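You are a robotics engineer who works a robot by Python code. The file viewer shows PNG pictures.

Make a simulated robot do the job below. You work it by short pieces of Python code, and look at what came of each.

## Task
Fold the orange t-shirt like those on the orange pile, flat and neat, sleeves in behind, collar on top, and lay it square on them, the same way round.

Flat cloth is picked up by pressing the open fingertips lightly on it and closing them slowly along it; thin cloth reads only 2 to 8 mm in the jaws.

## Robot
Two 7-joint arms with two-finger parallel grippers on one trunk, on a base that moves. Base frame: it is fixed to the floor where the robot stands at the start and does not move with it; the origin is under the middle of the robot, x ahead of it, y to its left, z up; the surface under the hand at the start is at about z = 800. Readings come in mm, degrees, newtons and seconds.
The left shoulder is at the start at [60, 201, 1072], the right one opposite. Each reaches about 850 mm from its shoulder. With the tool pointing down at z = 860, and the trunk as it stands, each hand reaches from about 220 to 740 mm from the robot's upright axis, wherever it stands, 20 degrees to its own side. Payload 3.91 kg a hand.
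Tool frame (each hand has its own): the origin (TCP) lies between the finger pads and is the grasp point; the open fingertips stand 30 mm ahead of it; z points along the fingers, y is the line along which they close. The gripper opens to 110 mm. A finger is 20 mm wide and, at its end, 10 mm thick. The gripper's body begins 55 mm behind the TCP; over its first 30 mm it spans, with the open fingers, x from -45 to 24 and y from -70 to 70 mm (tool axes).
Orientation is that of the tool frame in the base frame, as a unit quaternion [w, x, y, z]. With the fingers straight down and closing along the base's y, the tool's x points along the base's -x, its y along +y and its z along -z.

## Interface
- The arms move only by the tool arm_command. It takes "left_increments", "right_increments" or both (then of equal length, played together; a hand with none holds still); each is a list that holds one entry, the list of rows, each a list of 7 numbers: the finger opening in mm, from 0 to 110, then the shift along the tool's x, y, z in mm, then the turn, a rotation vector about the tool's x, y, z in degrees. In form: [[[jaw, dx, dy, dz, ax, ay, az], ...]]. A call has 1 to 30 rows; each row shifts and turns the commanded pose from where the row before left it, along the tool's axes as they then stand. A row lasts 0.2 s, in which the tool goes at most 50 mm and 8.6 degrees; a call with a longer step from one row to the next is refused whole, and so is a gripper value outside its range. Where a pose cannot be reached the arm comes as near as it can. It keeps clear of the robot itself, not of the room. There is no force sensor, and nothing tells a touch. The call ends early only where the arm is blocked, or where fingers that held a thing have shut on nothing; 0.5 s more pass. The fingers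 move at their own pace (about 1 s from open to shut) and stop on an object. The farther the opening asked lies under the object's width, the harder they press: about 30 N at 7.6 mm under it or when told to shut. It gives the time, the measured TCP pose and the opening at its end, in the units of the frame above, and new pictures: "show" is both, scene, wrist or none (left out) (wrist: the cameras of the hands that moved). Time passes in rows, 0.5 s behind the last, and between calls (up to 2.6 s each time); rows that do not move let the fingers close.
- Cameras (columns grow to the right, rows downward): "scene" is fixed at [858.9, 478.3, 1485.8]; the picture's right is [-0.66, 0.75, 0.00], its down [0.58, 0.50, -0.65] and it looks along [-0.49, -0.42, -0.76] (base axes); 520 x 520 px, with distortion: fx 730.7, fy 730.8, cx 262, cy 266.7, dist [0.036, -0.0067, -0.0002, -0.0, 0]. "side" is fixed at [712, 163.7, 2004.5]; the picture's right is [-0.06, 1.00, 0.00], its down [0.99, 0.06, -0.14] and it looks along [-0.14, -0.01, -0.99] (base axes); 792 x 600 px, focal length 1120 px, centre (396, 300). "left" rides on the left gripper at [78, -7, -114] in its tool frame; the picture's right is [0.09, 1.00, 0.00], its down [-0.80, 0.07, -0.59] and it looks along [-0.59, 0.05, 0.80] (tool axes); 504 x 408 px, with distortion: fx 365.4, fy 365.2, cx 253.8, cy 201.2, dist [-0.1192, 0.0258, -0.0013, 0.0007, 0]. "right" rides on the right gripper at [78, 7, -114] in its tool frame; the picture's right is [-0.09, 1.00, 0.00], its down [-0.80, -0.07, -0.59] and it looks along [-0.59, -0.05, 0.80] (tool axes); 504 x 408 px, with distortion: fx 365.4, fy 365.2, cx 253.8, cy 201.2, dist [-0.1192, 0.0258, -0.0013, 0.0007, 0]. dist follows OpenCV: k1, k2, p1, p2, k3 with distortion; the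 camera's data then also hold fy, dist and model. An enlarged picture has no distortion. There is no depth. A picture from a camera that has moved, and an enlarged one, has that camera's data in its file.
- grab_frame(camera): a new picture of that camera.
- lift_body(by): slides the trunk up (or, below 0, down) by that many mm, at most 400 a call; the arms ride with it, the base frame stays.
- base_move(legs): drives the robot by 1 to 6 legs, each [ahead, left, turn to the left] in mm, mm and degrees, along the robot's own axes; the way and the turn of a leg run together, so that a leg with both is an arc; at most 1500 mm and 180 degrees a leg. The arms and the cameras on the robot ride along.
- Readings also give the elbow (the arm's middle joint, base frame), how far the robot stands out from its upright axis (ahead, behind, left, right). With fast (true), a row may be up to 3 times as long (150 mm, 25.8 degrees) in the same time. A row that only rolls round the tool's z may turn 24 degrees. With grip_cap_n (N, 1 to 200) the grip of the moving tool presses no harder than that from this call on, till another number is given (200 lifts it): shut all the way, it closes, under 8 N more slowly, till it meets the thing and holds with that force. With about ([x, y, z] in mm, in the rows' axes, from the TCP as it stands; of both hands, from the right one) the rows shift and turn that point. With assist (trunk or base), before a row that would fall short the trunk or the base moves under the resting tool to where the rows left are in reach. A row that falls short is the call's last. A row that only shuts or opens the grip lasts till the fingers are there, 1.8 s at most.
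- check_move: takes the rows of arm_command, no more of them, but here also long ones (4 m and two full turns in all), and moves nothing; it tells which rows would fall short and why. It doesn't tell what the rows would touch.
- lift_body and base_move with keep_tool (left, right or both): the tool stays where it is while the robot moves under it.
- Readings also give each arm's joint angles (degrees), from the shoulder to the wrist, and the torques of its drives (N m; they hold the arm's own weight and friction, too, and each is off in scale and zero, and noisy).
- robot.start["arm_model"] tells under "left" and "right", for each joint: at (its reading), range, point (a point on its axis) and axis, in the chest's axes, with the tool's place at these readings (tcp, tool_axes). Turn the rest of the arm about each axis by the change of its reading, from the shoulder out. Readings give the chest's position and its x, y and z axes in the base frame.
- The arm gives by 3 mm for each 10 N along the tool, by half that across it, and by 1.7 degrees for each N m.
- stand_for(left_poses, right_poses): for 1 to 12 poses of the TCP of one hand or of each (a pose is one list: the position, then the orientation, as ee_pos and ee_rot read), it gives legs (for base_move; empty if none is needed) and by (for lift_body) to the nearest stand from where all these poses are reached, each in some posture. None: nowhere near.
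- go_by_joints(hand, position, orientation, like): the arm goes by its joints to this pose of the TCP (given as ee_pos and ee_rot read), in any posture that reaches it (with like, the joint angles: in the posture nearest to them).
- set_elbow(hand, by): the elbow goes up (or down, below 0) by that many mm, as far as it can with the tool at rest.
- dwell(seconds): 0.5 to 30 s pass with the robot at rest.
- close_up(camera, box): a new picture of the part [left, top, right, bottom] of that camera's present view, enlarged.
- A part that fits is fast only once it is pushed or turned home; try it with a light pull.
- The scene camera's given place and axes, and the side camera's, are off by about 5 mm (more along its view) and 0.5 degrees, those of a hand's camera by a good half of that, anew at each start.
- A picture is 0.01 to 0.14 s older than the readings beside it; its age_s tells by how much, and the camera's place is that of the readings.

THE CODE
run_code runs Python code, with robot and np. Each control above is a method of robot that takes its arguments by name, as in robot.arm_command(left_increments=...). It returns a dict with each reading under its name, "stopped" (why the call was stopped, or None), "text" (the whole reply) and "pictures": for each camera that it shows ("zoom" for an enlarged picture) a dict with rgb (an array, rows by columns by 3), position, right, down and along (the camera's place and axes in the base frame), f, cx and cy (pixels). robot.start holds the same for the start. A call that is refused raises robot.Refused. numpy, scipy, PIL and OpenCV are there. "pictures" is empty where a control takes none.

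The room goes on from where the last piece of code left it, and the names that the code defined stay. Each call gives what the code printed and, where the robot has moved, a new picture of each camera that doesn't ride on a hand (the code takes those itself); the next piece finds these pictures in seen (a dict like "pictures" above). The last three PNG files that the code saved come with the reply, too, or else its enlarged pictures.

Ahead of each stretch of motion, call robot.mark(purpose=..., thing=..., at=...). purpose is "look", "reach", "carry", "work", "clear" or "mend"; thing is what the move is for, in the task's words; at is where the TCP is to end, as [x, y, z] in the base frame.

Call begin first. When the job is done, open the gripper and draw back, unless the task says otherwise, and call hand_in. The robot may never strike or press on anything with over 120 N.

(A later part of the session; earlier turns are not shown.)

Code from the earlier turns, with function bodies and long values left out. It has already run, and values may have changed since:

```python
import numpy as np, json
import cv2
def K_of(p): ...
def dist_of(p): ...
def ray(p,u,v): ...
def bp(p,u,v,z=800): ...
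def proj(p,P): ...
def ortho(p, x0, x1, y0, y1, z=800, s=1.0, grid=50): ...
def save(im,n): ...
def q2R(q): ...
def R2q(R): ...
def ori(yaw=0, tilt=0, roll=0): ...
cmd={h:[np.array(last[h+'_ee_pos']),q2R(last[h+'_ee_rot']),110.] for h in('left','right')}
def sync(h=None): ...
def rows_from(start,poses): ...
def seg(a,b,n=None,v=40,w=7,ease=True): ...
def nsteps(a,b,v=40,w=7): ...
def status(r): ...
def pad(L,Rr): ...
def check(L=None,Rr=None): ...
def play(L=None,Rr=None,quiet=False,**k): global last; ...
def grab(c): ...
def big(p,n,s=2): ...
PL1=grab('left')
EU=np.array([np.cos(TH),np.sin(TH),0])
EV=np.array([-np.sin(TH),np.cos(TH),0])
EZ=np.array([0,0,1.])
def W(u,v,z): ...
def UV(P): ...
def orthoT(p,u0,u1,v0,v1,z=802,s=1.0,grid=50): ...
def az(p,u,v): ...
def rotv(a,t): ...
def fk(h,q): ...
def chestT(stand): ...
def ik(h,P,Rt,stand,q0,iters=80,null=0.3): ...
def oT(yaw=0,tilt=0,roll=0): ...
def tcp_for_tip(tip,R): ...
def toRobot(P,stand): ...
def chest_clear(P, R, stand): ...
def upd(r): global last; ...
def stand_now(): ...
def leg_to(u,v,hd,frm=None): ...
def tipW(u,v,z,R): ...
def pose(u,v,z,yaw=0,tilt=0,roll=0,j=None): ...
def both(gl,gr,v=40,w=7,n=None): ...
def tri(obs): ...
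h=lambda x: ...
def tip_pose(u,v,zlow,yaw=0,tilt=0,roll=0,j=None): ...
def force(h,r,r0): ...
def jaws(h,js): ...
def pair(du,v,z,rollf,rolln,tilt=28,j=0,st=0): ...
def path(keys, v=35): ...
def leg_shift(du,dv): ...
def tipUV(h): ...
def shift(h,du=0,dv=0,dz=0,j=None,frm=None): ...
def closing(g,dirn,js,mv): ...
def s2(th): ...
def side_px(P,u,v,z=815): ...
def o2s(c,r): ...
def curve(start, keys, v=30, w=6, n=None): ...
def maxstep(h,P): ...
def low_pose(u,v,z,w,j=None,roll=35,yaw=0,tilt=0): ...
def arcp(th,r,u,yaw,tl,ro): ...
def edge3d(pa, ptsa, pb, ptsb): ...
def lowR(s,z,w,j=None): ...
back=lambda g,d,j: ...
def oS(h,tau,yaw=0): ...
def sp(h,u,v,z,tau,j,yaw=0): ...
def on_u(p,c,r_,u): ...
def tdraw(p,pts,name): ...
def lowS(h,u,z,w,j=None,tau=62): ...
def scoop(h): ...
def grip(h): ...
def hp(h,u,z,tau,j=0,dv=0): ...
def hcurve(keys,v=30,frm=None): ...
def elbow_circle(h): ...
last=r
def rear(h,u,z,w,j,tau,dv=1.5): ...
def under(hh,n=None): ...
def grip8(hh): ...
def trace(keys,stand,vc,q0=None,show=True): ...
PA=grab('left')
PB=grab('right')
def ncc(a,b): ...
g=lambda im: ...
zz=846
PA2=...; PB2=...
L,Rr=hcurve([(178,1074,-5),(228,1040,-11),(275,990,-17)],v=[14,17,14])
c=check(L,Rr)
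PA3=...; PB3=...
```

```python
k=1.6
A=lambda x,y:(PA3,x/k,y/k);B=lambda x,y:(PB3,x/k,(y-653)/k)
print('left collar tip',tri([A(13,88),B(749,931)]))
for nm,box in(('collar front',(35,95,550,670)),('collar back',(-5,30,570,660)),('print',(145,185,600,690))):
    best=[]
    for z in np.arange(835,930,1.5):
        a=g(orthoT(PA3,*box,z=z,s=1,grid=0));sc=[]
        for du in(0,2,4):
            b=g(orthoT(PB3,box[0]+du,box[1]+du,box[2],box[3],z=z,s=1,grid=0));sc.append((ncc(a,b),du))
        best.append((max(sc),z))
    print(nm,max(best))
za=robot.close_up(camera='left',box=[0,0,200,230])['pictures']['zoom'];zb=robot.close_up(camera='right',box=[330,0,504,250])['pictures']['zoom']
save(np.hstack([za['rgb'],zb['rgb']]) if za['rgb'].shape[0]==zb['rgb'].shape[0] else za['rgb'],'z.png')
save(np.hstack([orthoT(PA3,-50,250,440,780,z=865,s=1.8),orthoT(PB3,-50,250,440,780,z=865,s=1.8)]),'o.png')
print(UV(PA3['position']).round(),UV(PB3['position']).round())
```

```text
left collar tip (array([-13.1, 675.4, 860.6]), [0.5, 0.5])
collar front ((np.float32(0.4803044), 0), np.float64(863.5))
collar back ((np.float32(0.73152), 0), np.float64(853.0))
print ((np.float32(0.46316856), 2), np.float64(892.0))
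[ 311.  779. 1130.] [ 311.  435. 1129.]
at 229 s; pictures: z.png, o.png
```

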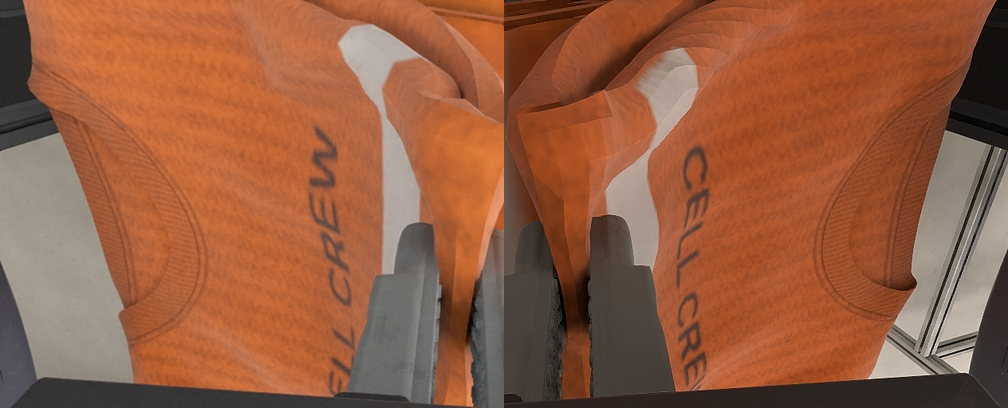

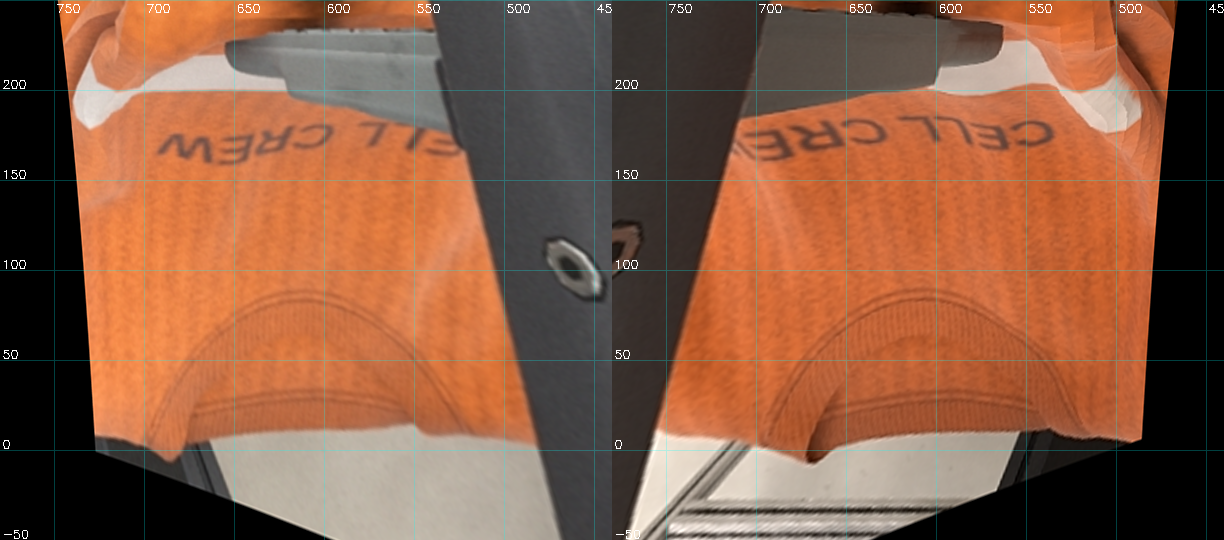

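```python
L,Rr=hcurve([(312,945,-22),(334,898,-26),(342,866,-28)],v=[14,13,9])
print(len(L),maxstep('left',L));c=check(L,Rr)
if 'every row is in reach' in c['text']:
    r=play(L,Rr)
    PA4=grab('left');PB4=grab('right')
    save(np.vstack([cv2.resize(PA4['rgb'],None,fx=1.6,fy=1.6),cv2.resize(PB4['rgb'],None,fx=1.6,fy=1.6)]),'h.png')
    save(np.hstack([orthoT(PA4,-50,420,420,800,z=860,s=1.6),orthoT(PB4,-50,420,420,800,z=860,s=1.6)]),'o.png')
```

```text
15 (np.float64(12.8), np.float64(1.0))
every row is in reach
t 232.4 stopped None robot [71.3, 725.1, 6.5] chest [72.9, 728.1, 1145.2]
  left [624.6, 878.1, 896.3] err [ 1.5 -0.9  3.8] ang 0.2 w 8.8 q [-4.8, 81.5, 9.8, 38.0, -22.7, 92.9, -70.7] elb [440.0, 962.0, 1202.0]
  right [644.2, 694.0, 896.3] err [0.6 0.3 3.8] ang 0.3 w 8.1 q [-23.0, 89.9, -58.8, 38.2, -138.6, -96.9, 86.7] elb [448.0, 691.0, 1191.0]
at 232 s; pictures: scene, side, h.png, o.png
```

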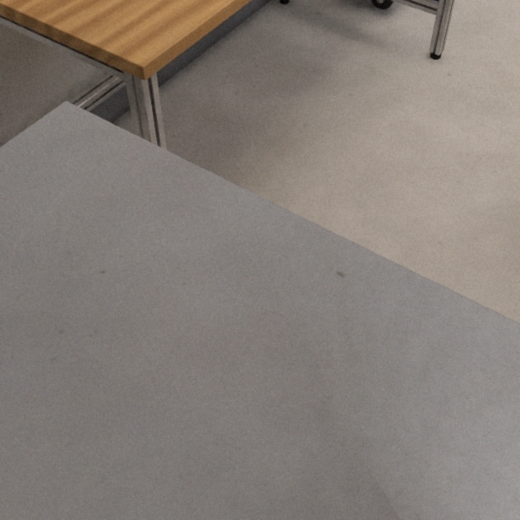

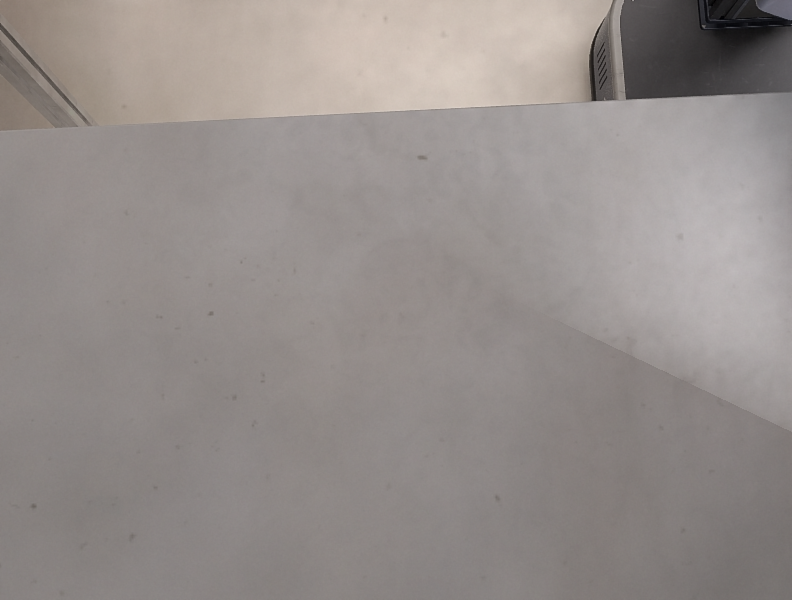

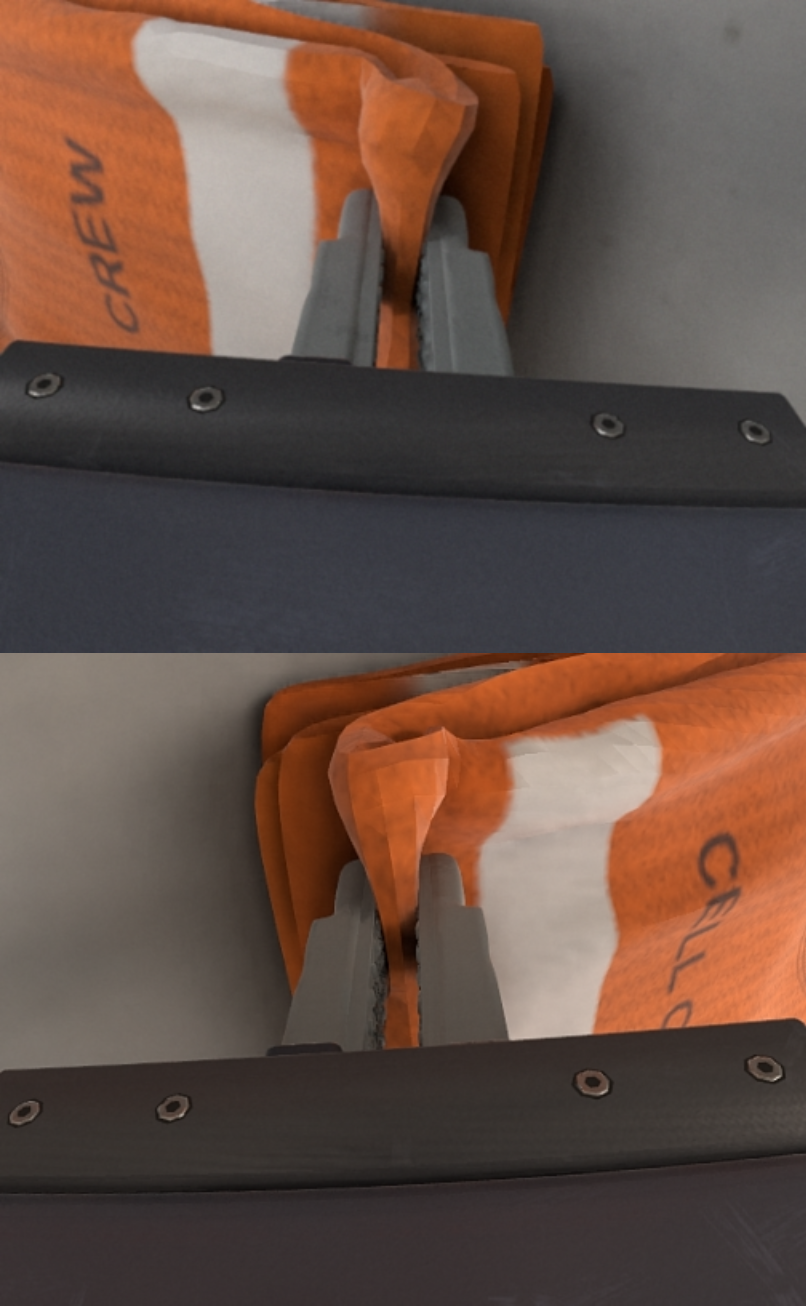

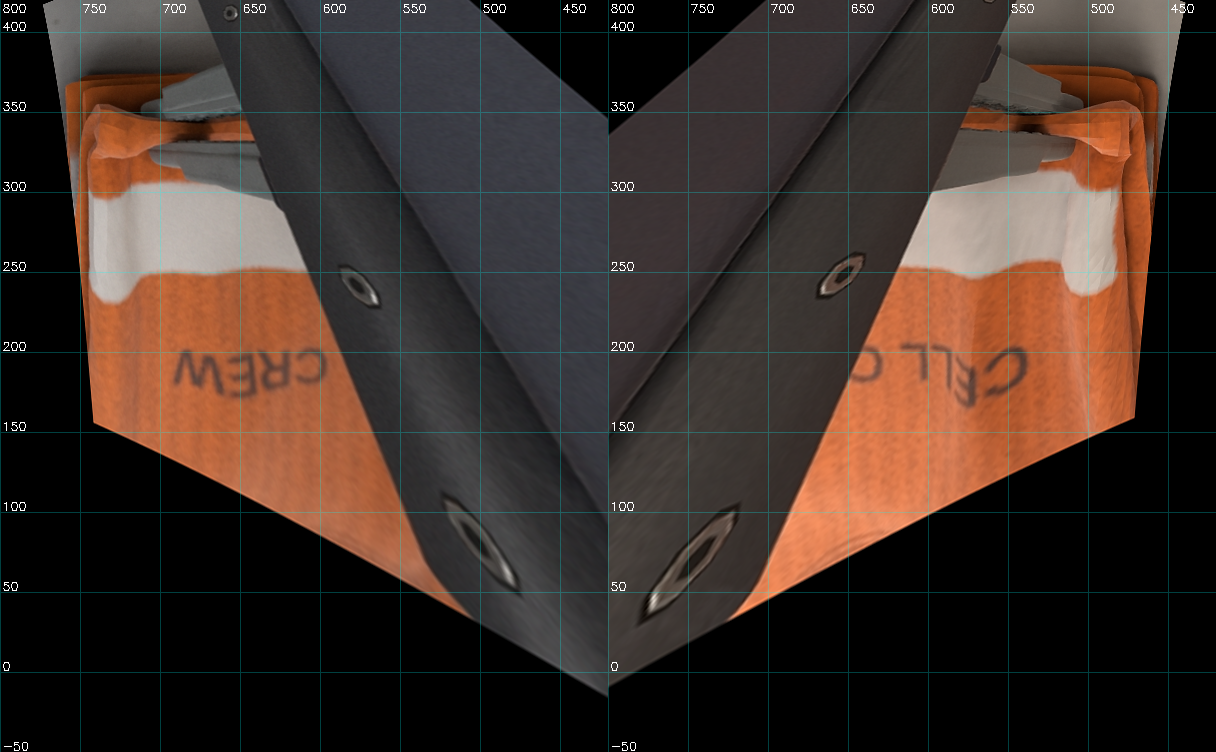

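```python
k=1.6
print('top corner L',tri([(PA2,786/k,30/k),(PA3,706/k,48/k),(PA4,518/k,70/k)]))
print('2nd corner L',tri([(PA2,774/k,10/k),(PA3,703/k,15/k),(PA4,541/k,25/k)]))
print('top corner R',tri([(PB2,26/k,(692-653)/k),(PB3,101/k,(708-653)/k),(PB4,285/k,(745-653)/k)]))
ims=[]
for zz in(860,868,876):
    ims.append(np.hstack([orthoT(PA4,130,330,520,720,z=zz,s=2.2,grid=20),orthoT(PB4,130,330,520,720,z=zz,s=2.2,grid=20)]))
save(np.vstack(ims),'o.png')
print(UV(PA4['position']).round(),UV(PB4['position']).round())
```

```text
top corner L (array([361.1, 745.5, 849.4]), [0.5, 1.2, 0.7])
2nd corner L (array([359.4, 754.9, 830.5]), [0.2, 0.2, 0.1])
top corner R (array([363.9, 472.2, 848.5]), [0.2, 0.4, 0.3])
[ 405.  778. 1000.] [ 406.  436. 1000.]
at 232 s; pictures: o.png
```

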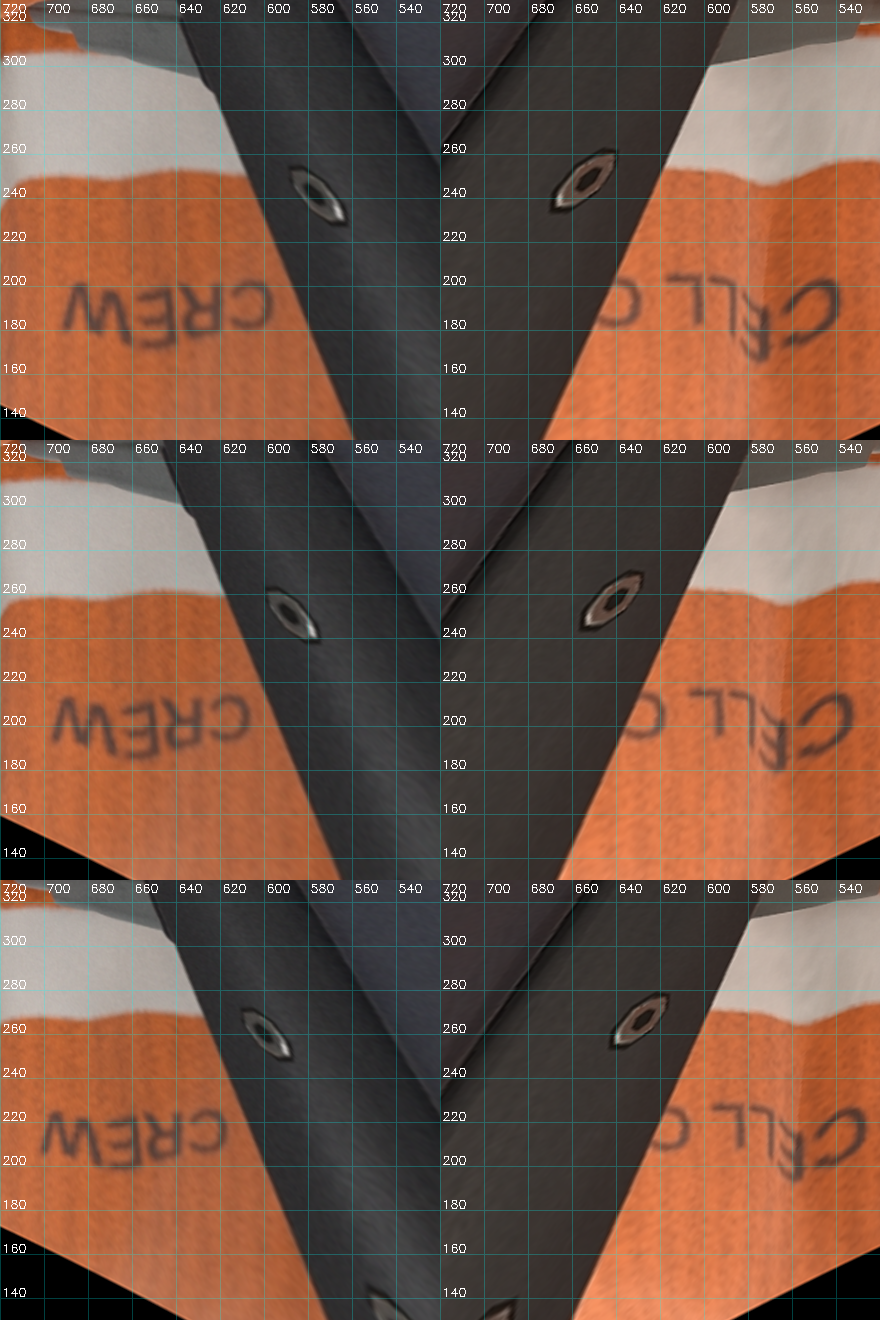

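```python
robot.mark(purpose='clear',thing='folded orange t-shirt on the orange pile',at=[float(x) for x in W(385,607,935)])
rel=[(339,872,9,17,-28),(339,874,14,26,-27),(339.5,876,22,30,-26),(341.5,877,30,30,-24.5),(347,877,30,30,-22.5),(354,877,30,30,-20),(361,877,30,30,-17.5),(368,877.5,30,30,-15),(374,880,30,30,-13),(378,888,30,30,-11),(379,900,30,30,-10),(378,912,30,30,-10)]
L=[rear('left',*a,dv=-1) for a in rel];Rr=[rear('right',*a,dv=-1) for a in rel]
print(maxstep('left',L));c=check(L,Rr)
if 'every row is in reach' in c['text']:
    r=play(L,Rr)
    PA5=grab('left');PB5=grab('right')
    save(np.vstack([cv2.resize(PA5['rgb'],None,fx=1.6,fy=1.6),cv2.resize(PB5['rgb'],None,fx=1.6,fy=1.6)]),'h.png')
    save(np.hstack([orthoT(PA5,100,420,420,800,z=870,s=1.6),orthoT(PB5,100,420,420,800,z=870,s=1.6)]),'o.png')
```

```text
(np.float64(12.4), np.float64(2.5))
every row is in reach
t 235.2 stopped None robot [71.3, 725.1, 6.5] chest [74.0, 728.1, 1144.9]
  left [665.9, 881.9, 939.8] err [ 1.  -0.7  0.9] ang 0.2 w 29.8 q [-7.0, 70.6, 8.5, 49.2, -26.5, 76.2, -67.5] elb [422.0, 971.0, 1264.0]
  right [685.7, 696.9, 939.4] err [ 0.4 -0.4  0.5] ang 0.2 w 30.0 q [-30.4, 82.3, -62.2, 49.7, -136.7, -80.6, 82.6] elb [424.0, 708.0, 1246.0]
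at 235 s; pictures: scene, side, h.png, o.png
```

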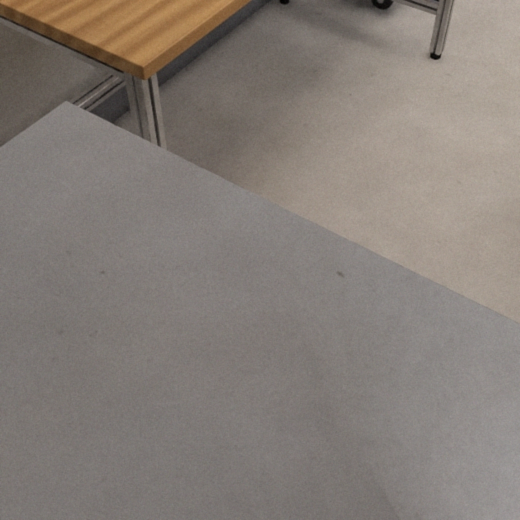

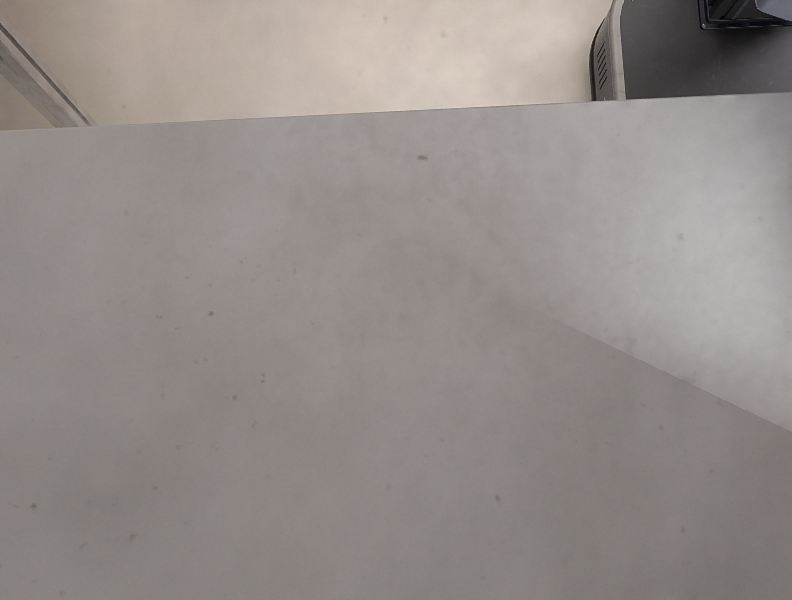

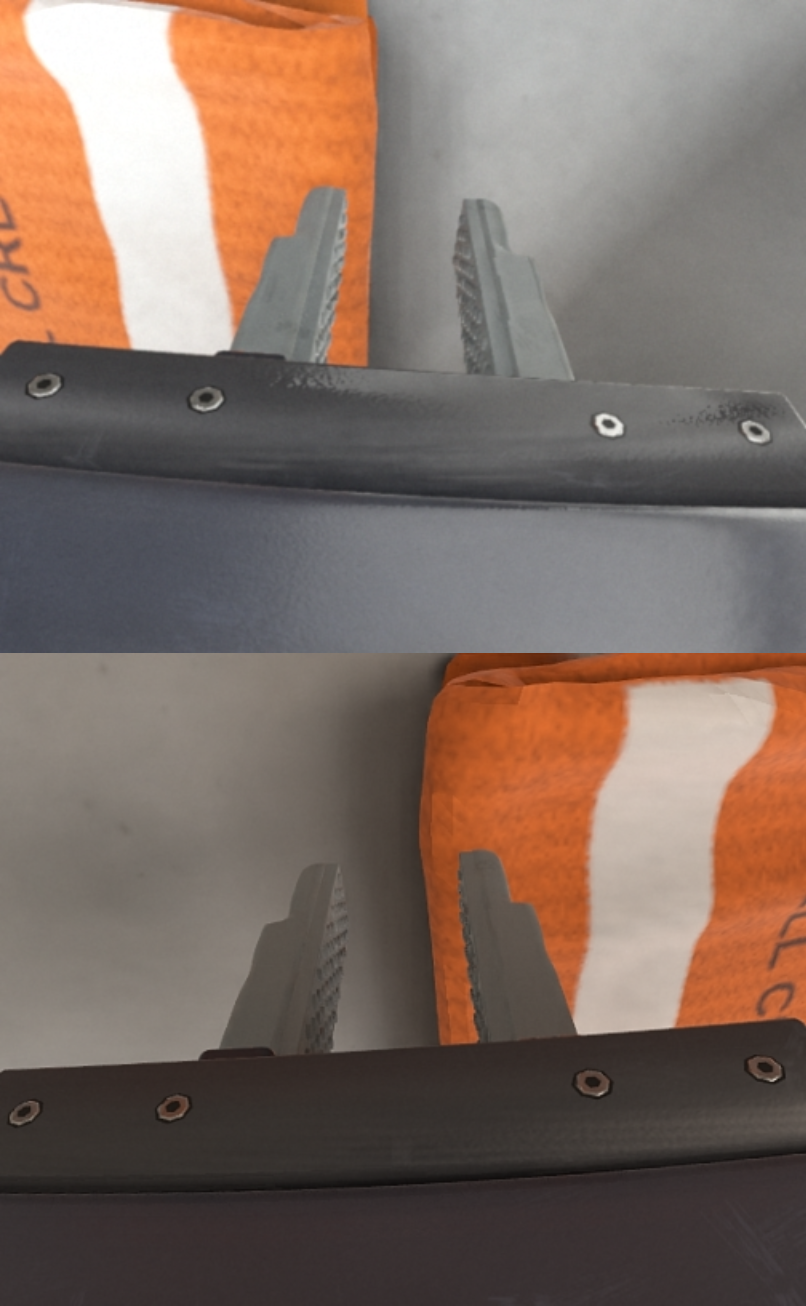

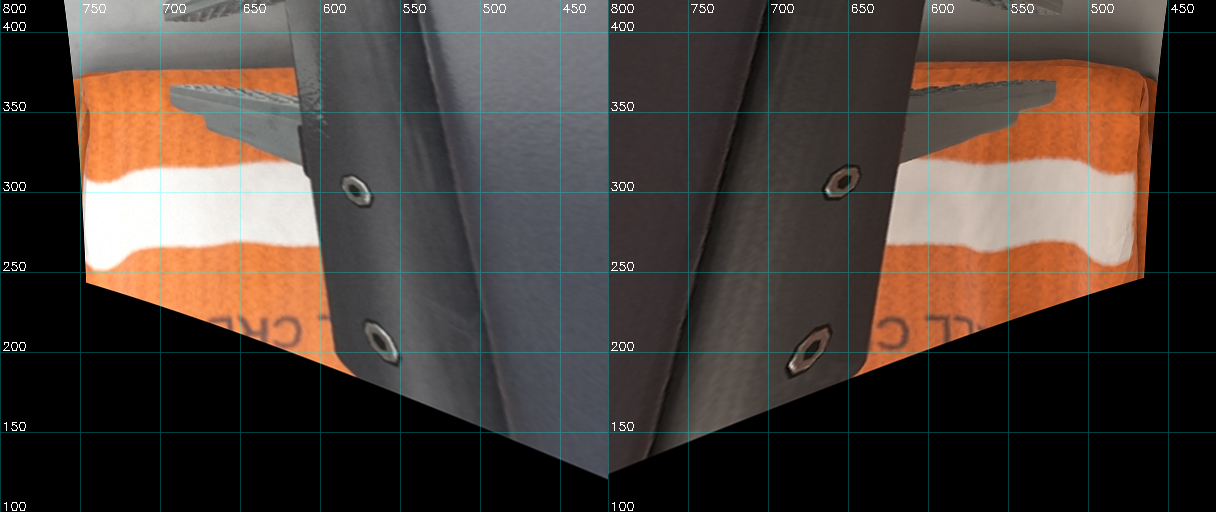

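```python
robot.mark(purpose='clear',thing='hands, away from the orange pile',at=[float(x) for x in W(200,607,1170)])
P={}
for hh,sg in(('left',1),('right',-1)):
    P[hh]=curve(cmd[hh],[sp(hh,350,607+sg*108,1000,-7,80),sp(hh,200,607+sg*140,1140,-3,110)],v=[28,32],n=len(P['left']) if P else None)
print(len(P['left']),maxstep('left',P['left']));c=check(P['left'],P['right'])
if 'every row is in reach' in c['text']:
    r=play(P['left'],P['right'])
    PA6=grab('left');PB6=grab('right')
    save(np.vstack([cv2.resize(PA6['rgb'],None,fx=1.8,fy=1.8)[:480],cv2.resize(PB6['rgb'],None,fx=1.8,fy=1.8)[:480]]),'h.png')
    save(np.hstack([orthoT(PA6,-50,420,420,800,z=868,s=1.7),orthoT(PB6,-50,420,420,800,z=868,s=1.7)]),'o.png')
```

```text
12 (np.float64(30.2), np.float64(0.7))
every row is in reach
t 238.0 stopped None robot [71.3, 725.1, 6.5] chest [72.0, 728.1, 1144.7]
  left [465.1, 908.1, 1170.5] err [ 0.7 -0.5  0.5] ang 0.2 w 109.9 q [-10.8, 18.1, 13.1, 96.4, -21.4, 78.1, -59.2] elb [200.0, 1037.0, 1454.0]
  right [494.0, 630.2, 1170.1] err [-1.1 -0.1  0.1] ang 0.3 w 109.6 q [-74.3, 51.2, -92.4, 97.2, -148.2, -82.4, 69.5] elb [205.0, 706.0, 1431.0]
at 238 s; pictures: scene, side, h.png, o.png
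```

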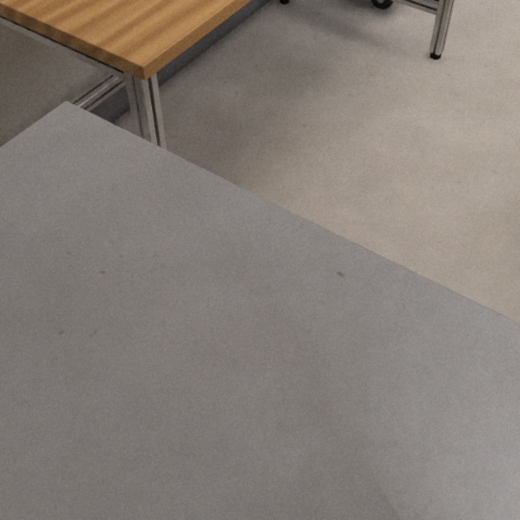

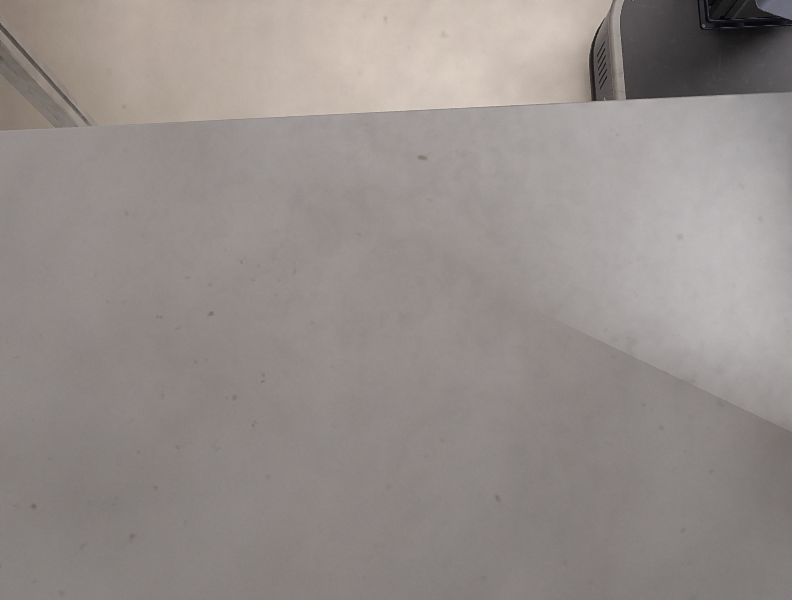

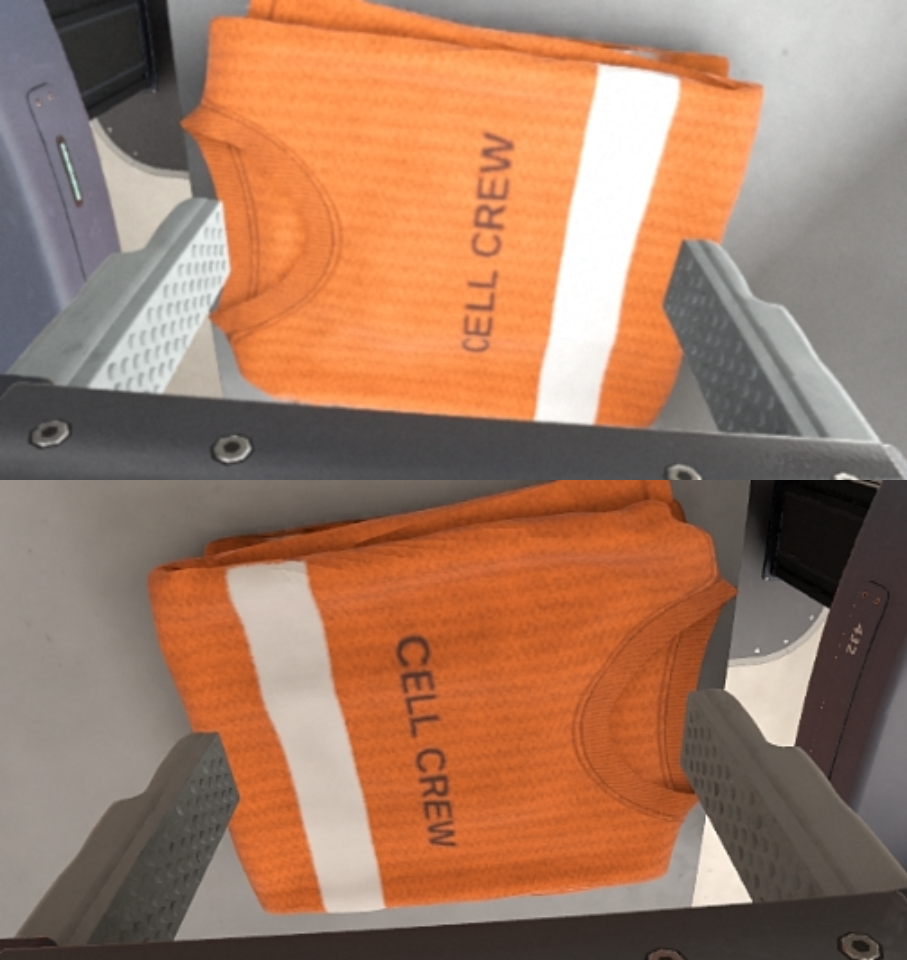

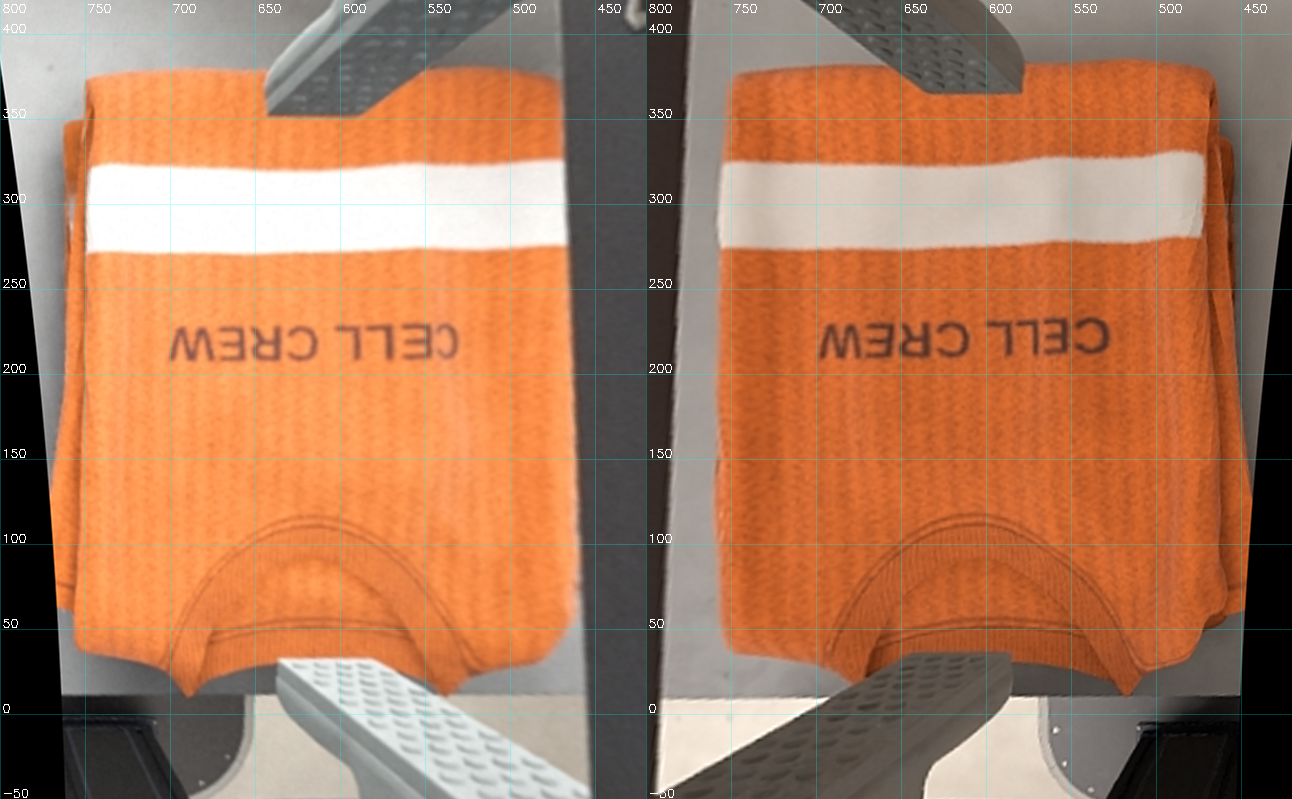

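```python
za=robot.close_up(camera='left',box=[90,0,290,110])['pictures']['zoom'];zb=robot.close_up(camera='right',box=[230,0,430,110])['pictures']['zoom']
za2=robot.close_up(camera='left',box=[250,0,450,110])['pictures']['zoom'];zb2=robot.close_up(camera='right',box=[60,0,260,110])['pictures']['zoom']
f=lambda z:cv2.resize(z['rgb'],(800,440),interpolation=cv2.INTER_CUBIC)
save(np.vstack([np.hstack([f(za),f(za2)]),np.hstack([f(zb2),f(zb)])]),'z.png')
print(za['rgb'].shape,UV(PA6['position']).round(),UV(PB6['position']).round())
```

```text
(408, 504, 3) [ 202.  826. 1284.] [ 200.  388. 1284.]
at 238 s; pictures: z.png
```

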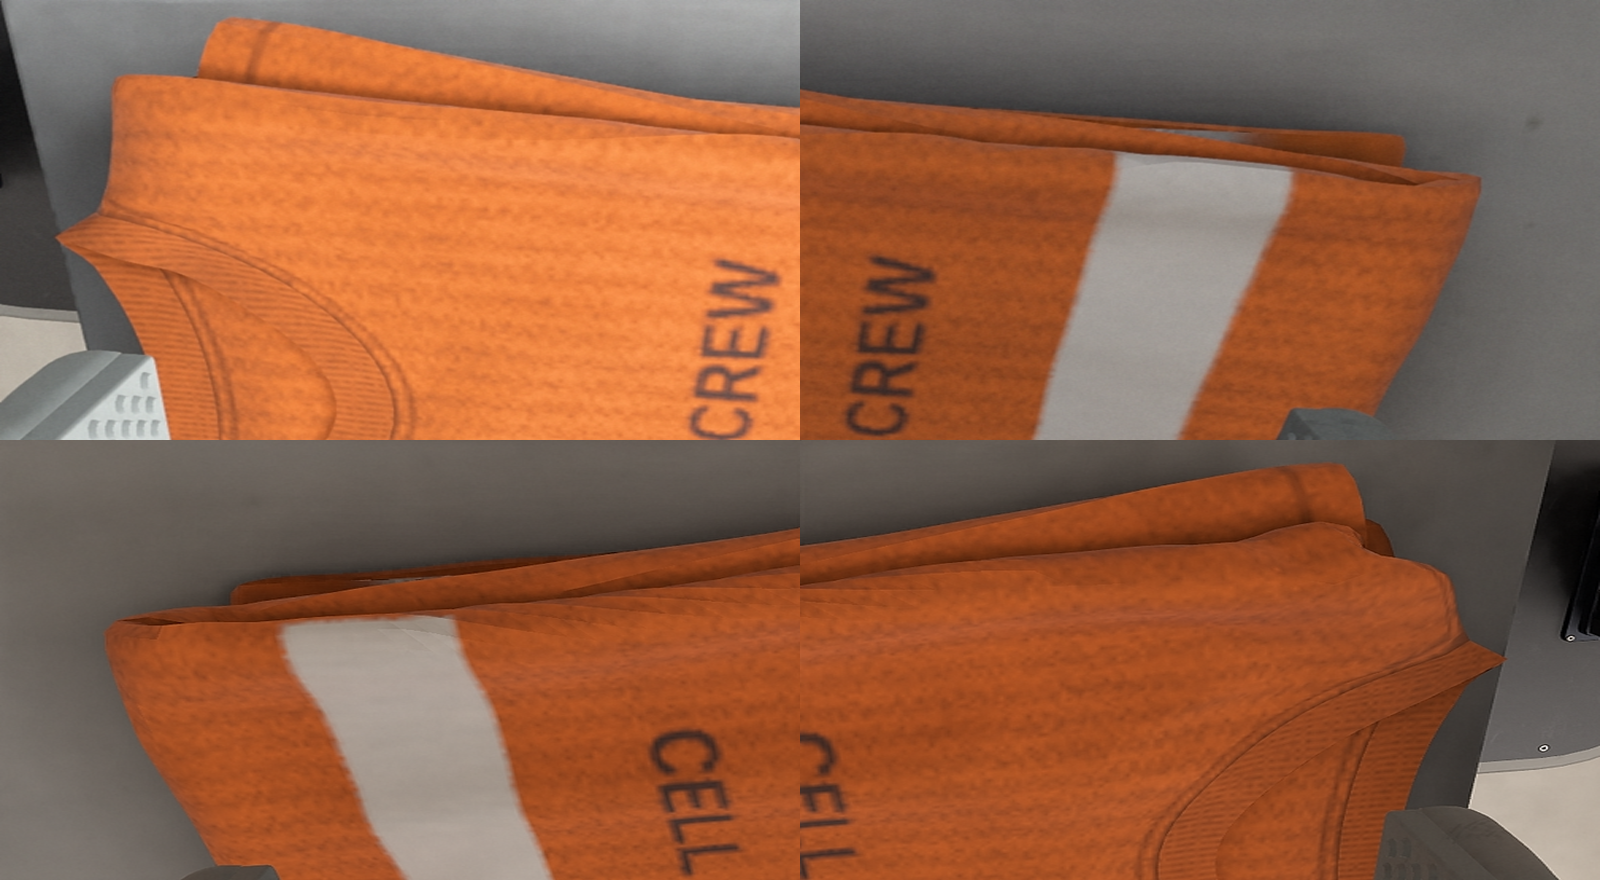

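```python
sx,sy=504/800,408/440
for nm,p_,pts in(('L',za,[(225,20),(280,22),(450,55),(690,98),(118,76),(450,108),(750,132),(58,238)]),('R',zb,[(1340-800,463-440),(1280-800,466-440),(1100-800,497-440),(850-800,522-440),(1330-800,522-440),(1100-800,550-440),(1440-800,568-440),(1503-800,659-440),(1380-800,522-440)])):
    for x,y in pts:
        print(nm,(x,y),[UV(bp(p_,x*sx,y*sy,z_))[:2].round().tolist() for z_ in(840,855,870)])
# stereo heights over the top face
for nm,box in(('print',(200,240,525,705)),('collar front',(80,125,560,670)),('collar back',(38,60,570,660))):
    best=[]
    for z in np.arange(845,890,1.):
        a=g(orthoT(PA6,*box,z=z,s=1,grid=0));sc=[]
        for du in(0,1,2,3,4):
            b=g(orthoT(PB6,box[0]+du,box[1]+du,box[2],box[3],z=z,s=1,grid=0));sc.append((ncc(a,b),du))
        best.append((max(sc),z))
    print(nm,max(best))
zc=robot.close_up(camera='left',box=[90,130,270,240])['pictures']['zoom'];zd=robot.close_up(camera='right',box=[250,150,430,260])['pictures']['zoom']
save(np.hstack([zc['rgb'],zd['rgb']]),'z2.png')
save(np.vstack([np.hstack([orthoT(za,-10,200,660,810,z=858,s=3,grid=20),orthoT(zb,-10,200,410,560,z=858,s=3,grid=20)])]),'o.png')
```

```text
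L (225, 20) [[62.0, 774.0], [66.0, 776.0], [71.0, 777.0]]
L (280, 22) [[77.0, 775.0], [81.0, 776.0], [86.0, 778.0]]
L (450, 55) [[125.0, 767.0], [127.0, 769.0], [130.0, 771.0]]
L (690, 98) [[194.0, 758.0], [194.0, 760.0], [195.0, 762.0]]
L (118, 76) [[28.0, 750.0], [34.0, 753.0], [40.0, 755.0]]
L (450, 108) [[125.0, 747.0], [127.0, 750.0], [130.0, 753.0]]
L (750, 132) [[213.0, 746.0], [213.0, 749.0], [212.0, 752.0]]
L (58, 238) [[-1.0, 680.0], [6.0, 685.0], [13.0, 690.0]]
R (540, 23) [[58.0, 442.0], [63.0, 440.0], [67.0, 438.0]]
R (480, 26) [[75.0, 442.0], [79.0, 440.0], [83.0, 438.0]]
R (300, 57) [[125.0, 448.0], [128.0, 446.0], [130.0, 444.0]]
R (50, 82) [[197.0, 450.0], [197.0, 448.0], [197.0, 446.0]]
R (530, 82) [[58.0, 464.0], [63.0, 461.0], [68.0, 459.0]]
R (300, 110) [[125.0, 468.0], [128.0, 465.0], [130.0, 463.0]]
R (640, 128) [[23.0, 485.0], [29.0, 482.0], [35.0, 479.0]]
R (703, 219) [[-3.0, 526.0], [4.0, 522.0], [11.0, 517.0]]
R (580, 82) [[44.0, 465.0], [49.0, 463.0], [54.0, 460.0]]
print ((np.float32(0.79330635), 2), np.float64(866.0))
collar front ((np.float32(0.6896564), 1), np.float64(860.0))
collar back ((np.float32(0.8428106), 0), np.float64(851.0))
at 238 s; pictures: z2.png, o.png
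```

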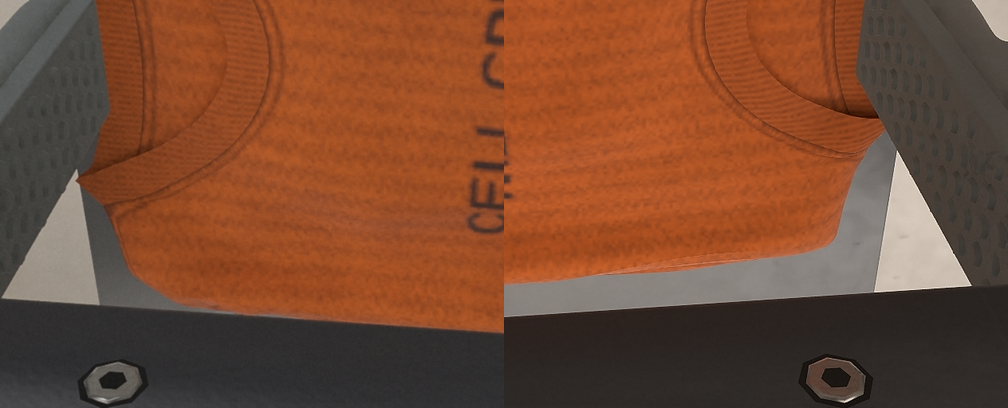

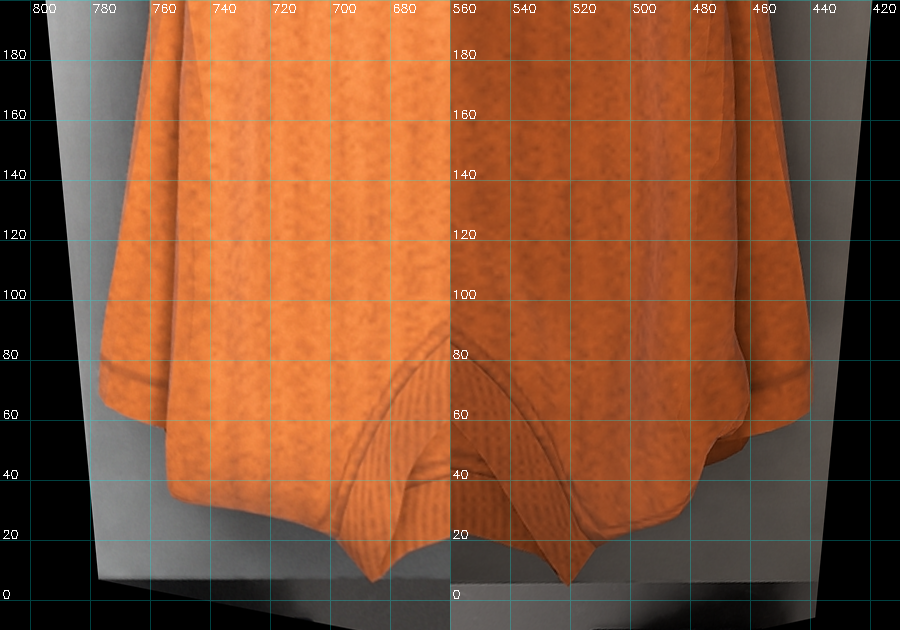

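```python
def oK(hh,a,yaw=0,cam=-1):
    # tool points inward (toward the pile's middle), a degrees below level, turned by yaw toward +u; jaws close in the upright plane
    sg=1 if hh=='left' else -1;a=np.radians(a);y_=np.radians(yaw)
    d=-sg*EV*np.cos(y_)+EU*np.sin(y_);z=d*np.cos(a)-EZ*np.sin(a);x=cam*(EU*np.cos(y_)+sg*EV*np.sin(y_))
    return np.stack([x,np.cross(z,x),z],1)
def kp(hh,u,v,z,a,w,yaw=0,cam=-1,j=None):
    # (u,v,z): middle of the lower finger's end face
    R=oK(hh,a,yaw,cam);up=R[:,1]*np.sign(R[2,1]);return (W(u,v,z)+up*(w/2+5)-30*R[:,2],R,w if j is None else j)
for ur in(-208,-300,-380,-460):
  for yaw in(0,25):
    for hh,v in(('left',790),('right',425)):
        q=np.array(last[hh+'_joint angles'],float)
        s0=stand_now();P0=cmd[hh][0]+(ur-s0[0])*EU
        path=seg((P0,cmd[hh][1],0),kp(hh,80,v,860,25,50,yaw),14);emax=0
        for P_,R_,j_ in path:
            q,e,pts=ik(hh,P_,R_,(ur,s0[1],0,1144),q);emax=max(emax,e)
        print(ur,yaw,hh,round(emax),round(e),q.round().astype(int).tolist(),'elb',UV(pts[3]).round(),'wr',UV(pts[5]).round())
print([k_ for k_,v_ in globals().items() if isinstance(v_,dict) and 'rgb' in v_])
```

```text
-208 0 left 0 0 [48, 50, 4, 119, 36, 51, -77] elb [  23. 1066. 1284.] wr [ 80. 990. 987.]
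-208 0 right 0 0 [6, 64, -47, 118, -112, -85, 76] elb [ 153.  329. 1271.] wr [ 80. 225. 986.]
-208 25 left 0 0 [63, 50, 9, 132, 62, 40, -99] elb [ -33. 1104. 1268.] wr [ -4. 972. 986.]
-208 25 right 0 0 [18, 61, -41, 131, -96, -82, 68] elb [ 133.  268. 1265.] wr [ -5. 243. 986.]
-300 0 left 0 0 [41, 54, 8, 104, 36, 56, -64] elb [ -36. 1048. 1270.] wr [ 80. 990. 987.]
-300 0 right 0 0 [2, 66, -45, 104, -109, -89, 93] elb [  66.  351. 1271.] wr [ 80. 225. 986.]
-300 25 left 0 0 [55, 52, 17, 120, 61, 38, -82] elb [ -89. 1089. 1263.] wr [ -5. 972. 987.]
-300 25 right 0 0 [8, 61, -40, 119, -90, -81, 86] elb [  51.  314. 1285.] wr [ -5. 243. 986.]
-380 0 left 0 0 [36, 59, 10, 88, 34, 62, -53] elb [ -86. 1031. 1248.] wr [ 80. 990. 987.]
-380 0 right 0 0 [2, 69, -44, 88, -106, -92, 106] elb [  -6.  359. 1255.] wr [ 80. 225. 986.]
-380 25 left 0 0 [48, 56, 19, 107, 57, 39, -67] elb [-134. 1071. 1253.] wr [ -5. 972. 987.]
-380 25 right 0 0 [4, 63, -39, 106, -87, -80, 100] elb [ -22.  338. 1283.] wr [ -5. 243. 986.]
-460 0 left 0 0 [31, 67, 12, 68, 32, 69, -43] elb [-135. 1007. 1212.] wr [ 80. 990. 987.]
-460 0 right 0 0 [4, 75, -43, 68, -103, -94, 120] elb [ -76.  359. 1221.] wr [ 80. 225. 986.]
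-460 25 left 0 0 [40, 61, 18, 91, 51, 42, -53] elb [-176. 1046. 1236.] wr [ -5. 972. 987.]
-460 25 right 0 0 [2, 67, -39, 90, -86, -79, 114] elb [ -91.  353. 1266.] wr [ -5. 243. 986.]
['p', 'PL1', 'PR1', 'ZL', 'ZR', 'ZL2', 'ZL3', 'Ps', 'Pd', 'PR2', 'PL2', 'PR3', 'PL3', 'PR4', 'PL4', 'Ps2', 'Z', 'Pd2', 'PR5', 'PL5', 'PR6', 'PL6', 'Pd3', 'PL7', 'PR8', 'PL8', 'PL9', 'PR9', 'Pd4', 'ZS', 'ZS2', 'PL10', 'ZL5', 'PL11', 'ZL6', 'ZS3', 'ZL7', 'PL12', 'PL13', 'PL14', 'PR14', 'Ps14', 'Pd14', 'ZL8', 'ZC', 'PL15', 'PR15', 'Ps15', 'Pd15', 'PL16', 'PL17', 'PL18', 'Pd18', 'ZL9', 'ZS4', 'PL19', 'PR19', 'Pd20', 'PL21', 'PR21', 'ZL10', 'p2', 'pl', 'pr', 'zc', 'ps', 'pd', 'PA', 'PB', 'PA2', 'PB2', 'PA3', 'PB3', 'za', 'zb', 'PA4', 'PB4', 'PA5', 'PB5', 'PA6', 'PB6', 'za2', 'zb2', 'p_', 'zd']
at 238 s; pictures: none, as the robot has not moved
```

```python
pts=np.array([W(u_,v_,z_) for u_,v_,z_ in[(80,1020,800),(80,1020,950),(20,1100,1000),(20,1100,1250),(200,1100,900)]])
hits=[]
for k_,p_ in list(globals().items()):
    if isinstance(p_,dict) and 'rgb' in p_ and 'position' in p_:
        try:
            uv=proj(p_,pts);H_,W_=p_['rgb'].shape[:2]
            ok=[(0<=a<W_ and 0<=b<(225 if H_==408 else H_)) for a,b in uv]
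            if any(ok): hits.append(k_);print(k_,ok,uv.round().tolist())
        except Exception as e: pass
ims=[cv2.resize(globals()[k_]['rgb'],(756,612)) for k_ in hits[:4]]
if ims:
    while len(ims)<4: ims.append(ims[0]*0)
    save(np.vstack([np.hstack(ims[:2]),np.hstack(ims[2:])]),'z.png')
```

```text
PL1 [np.True_, np.False_, np.False_, np.False_, np.False_] [[458.0, 183.0], [477.0, 239.0], [520.0, 264.0], [563.0, 388.0], [430.0, 247.0]]
at 238 s; pictures: z.png
```

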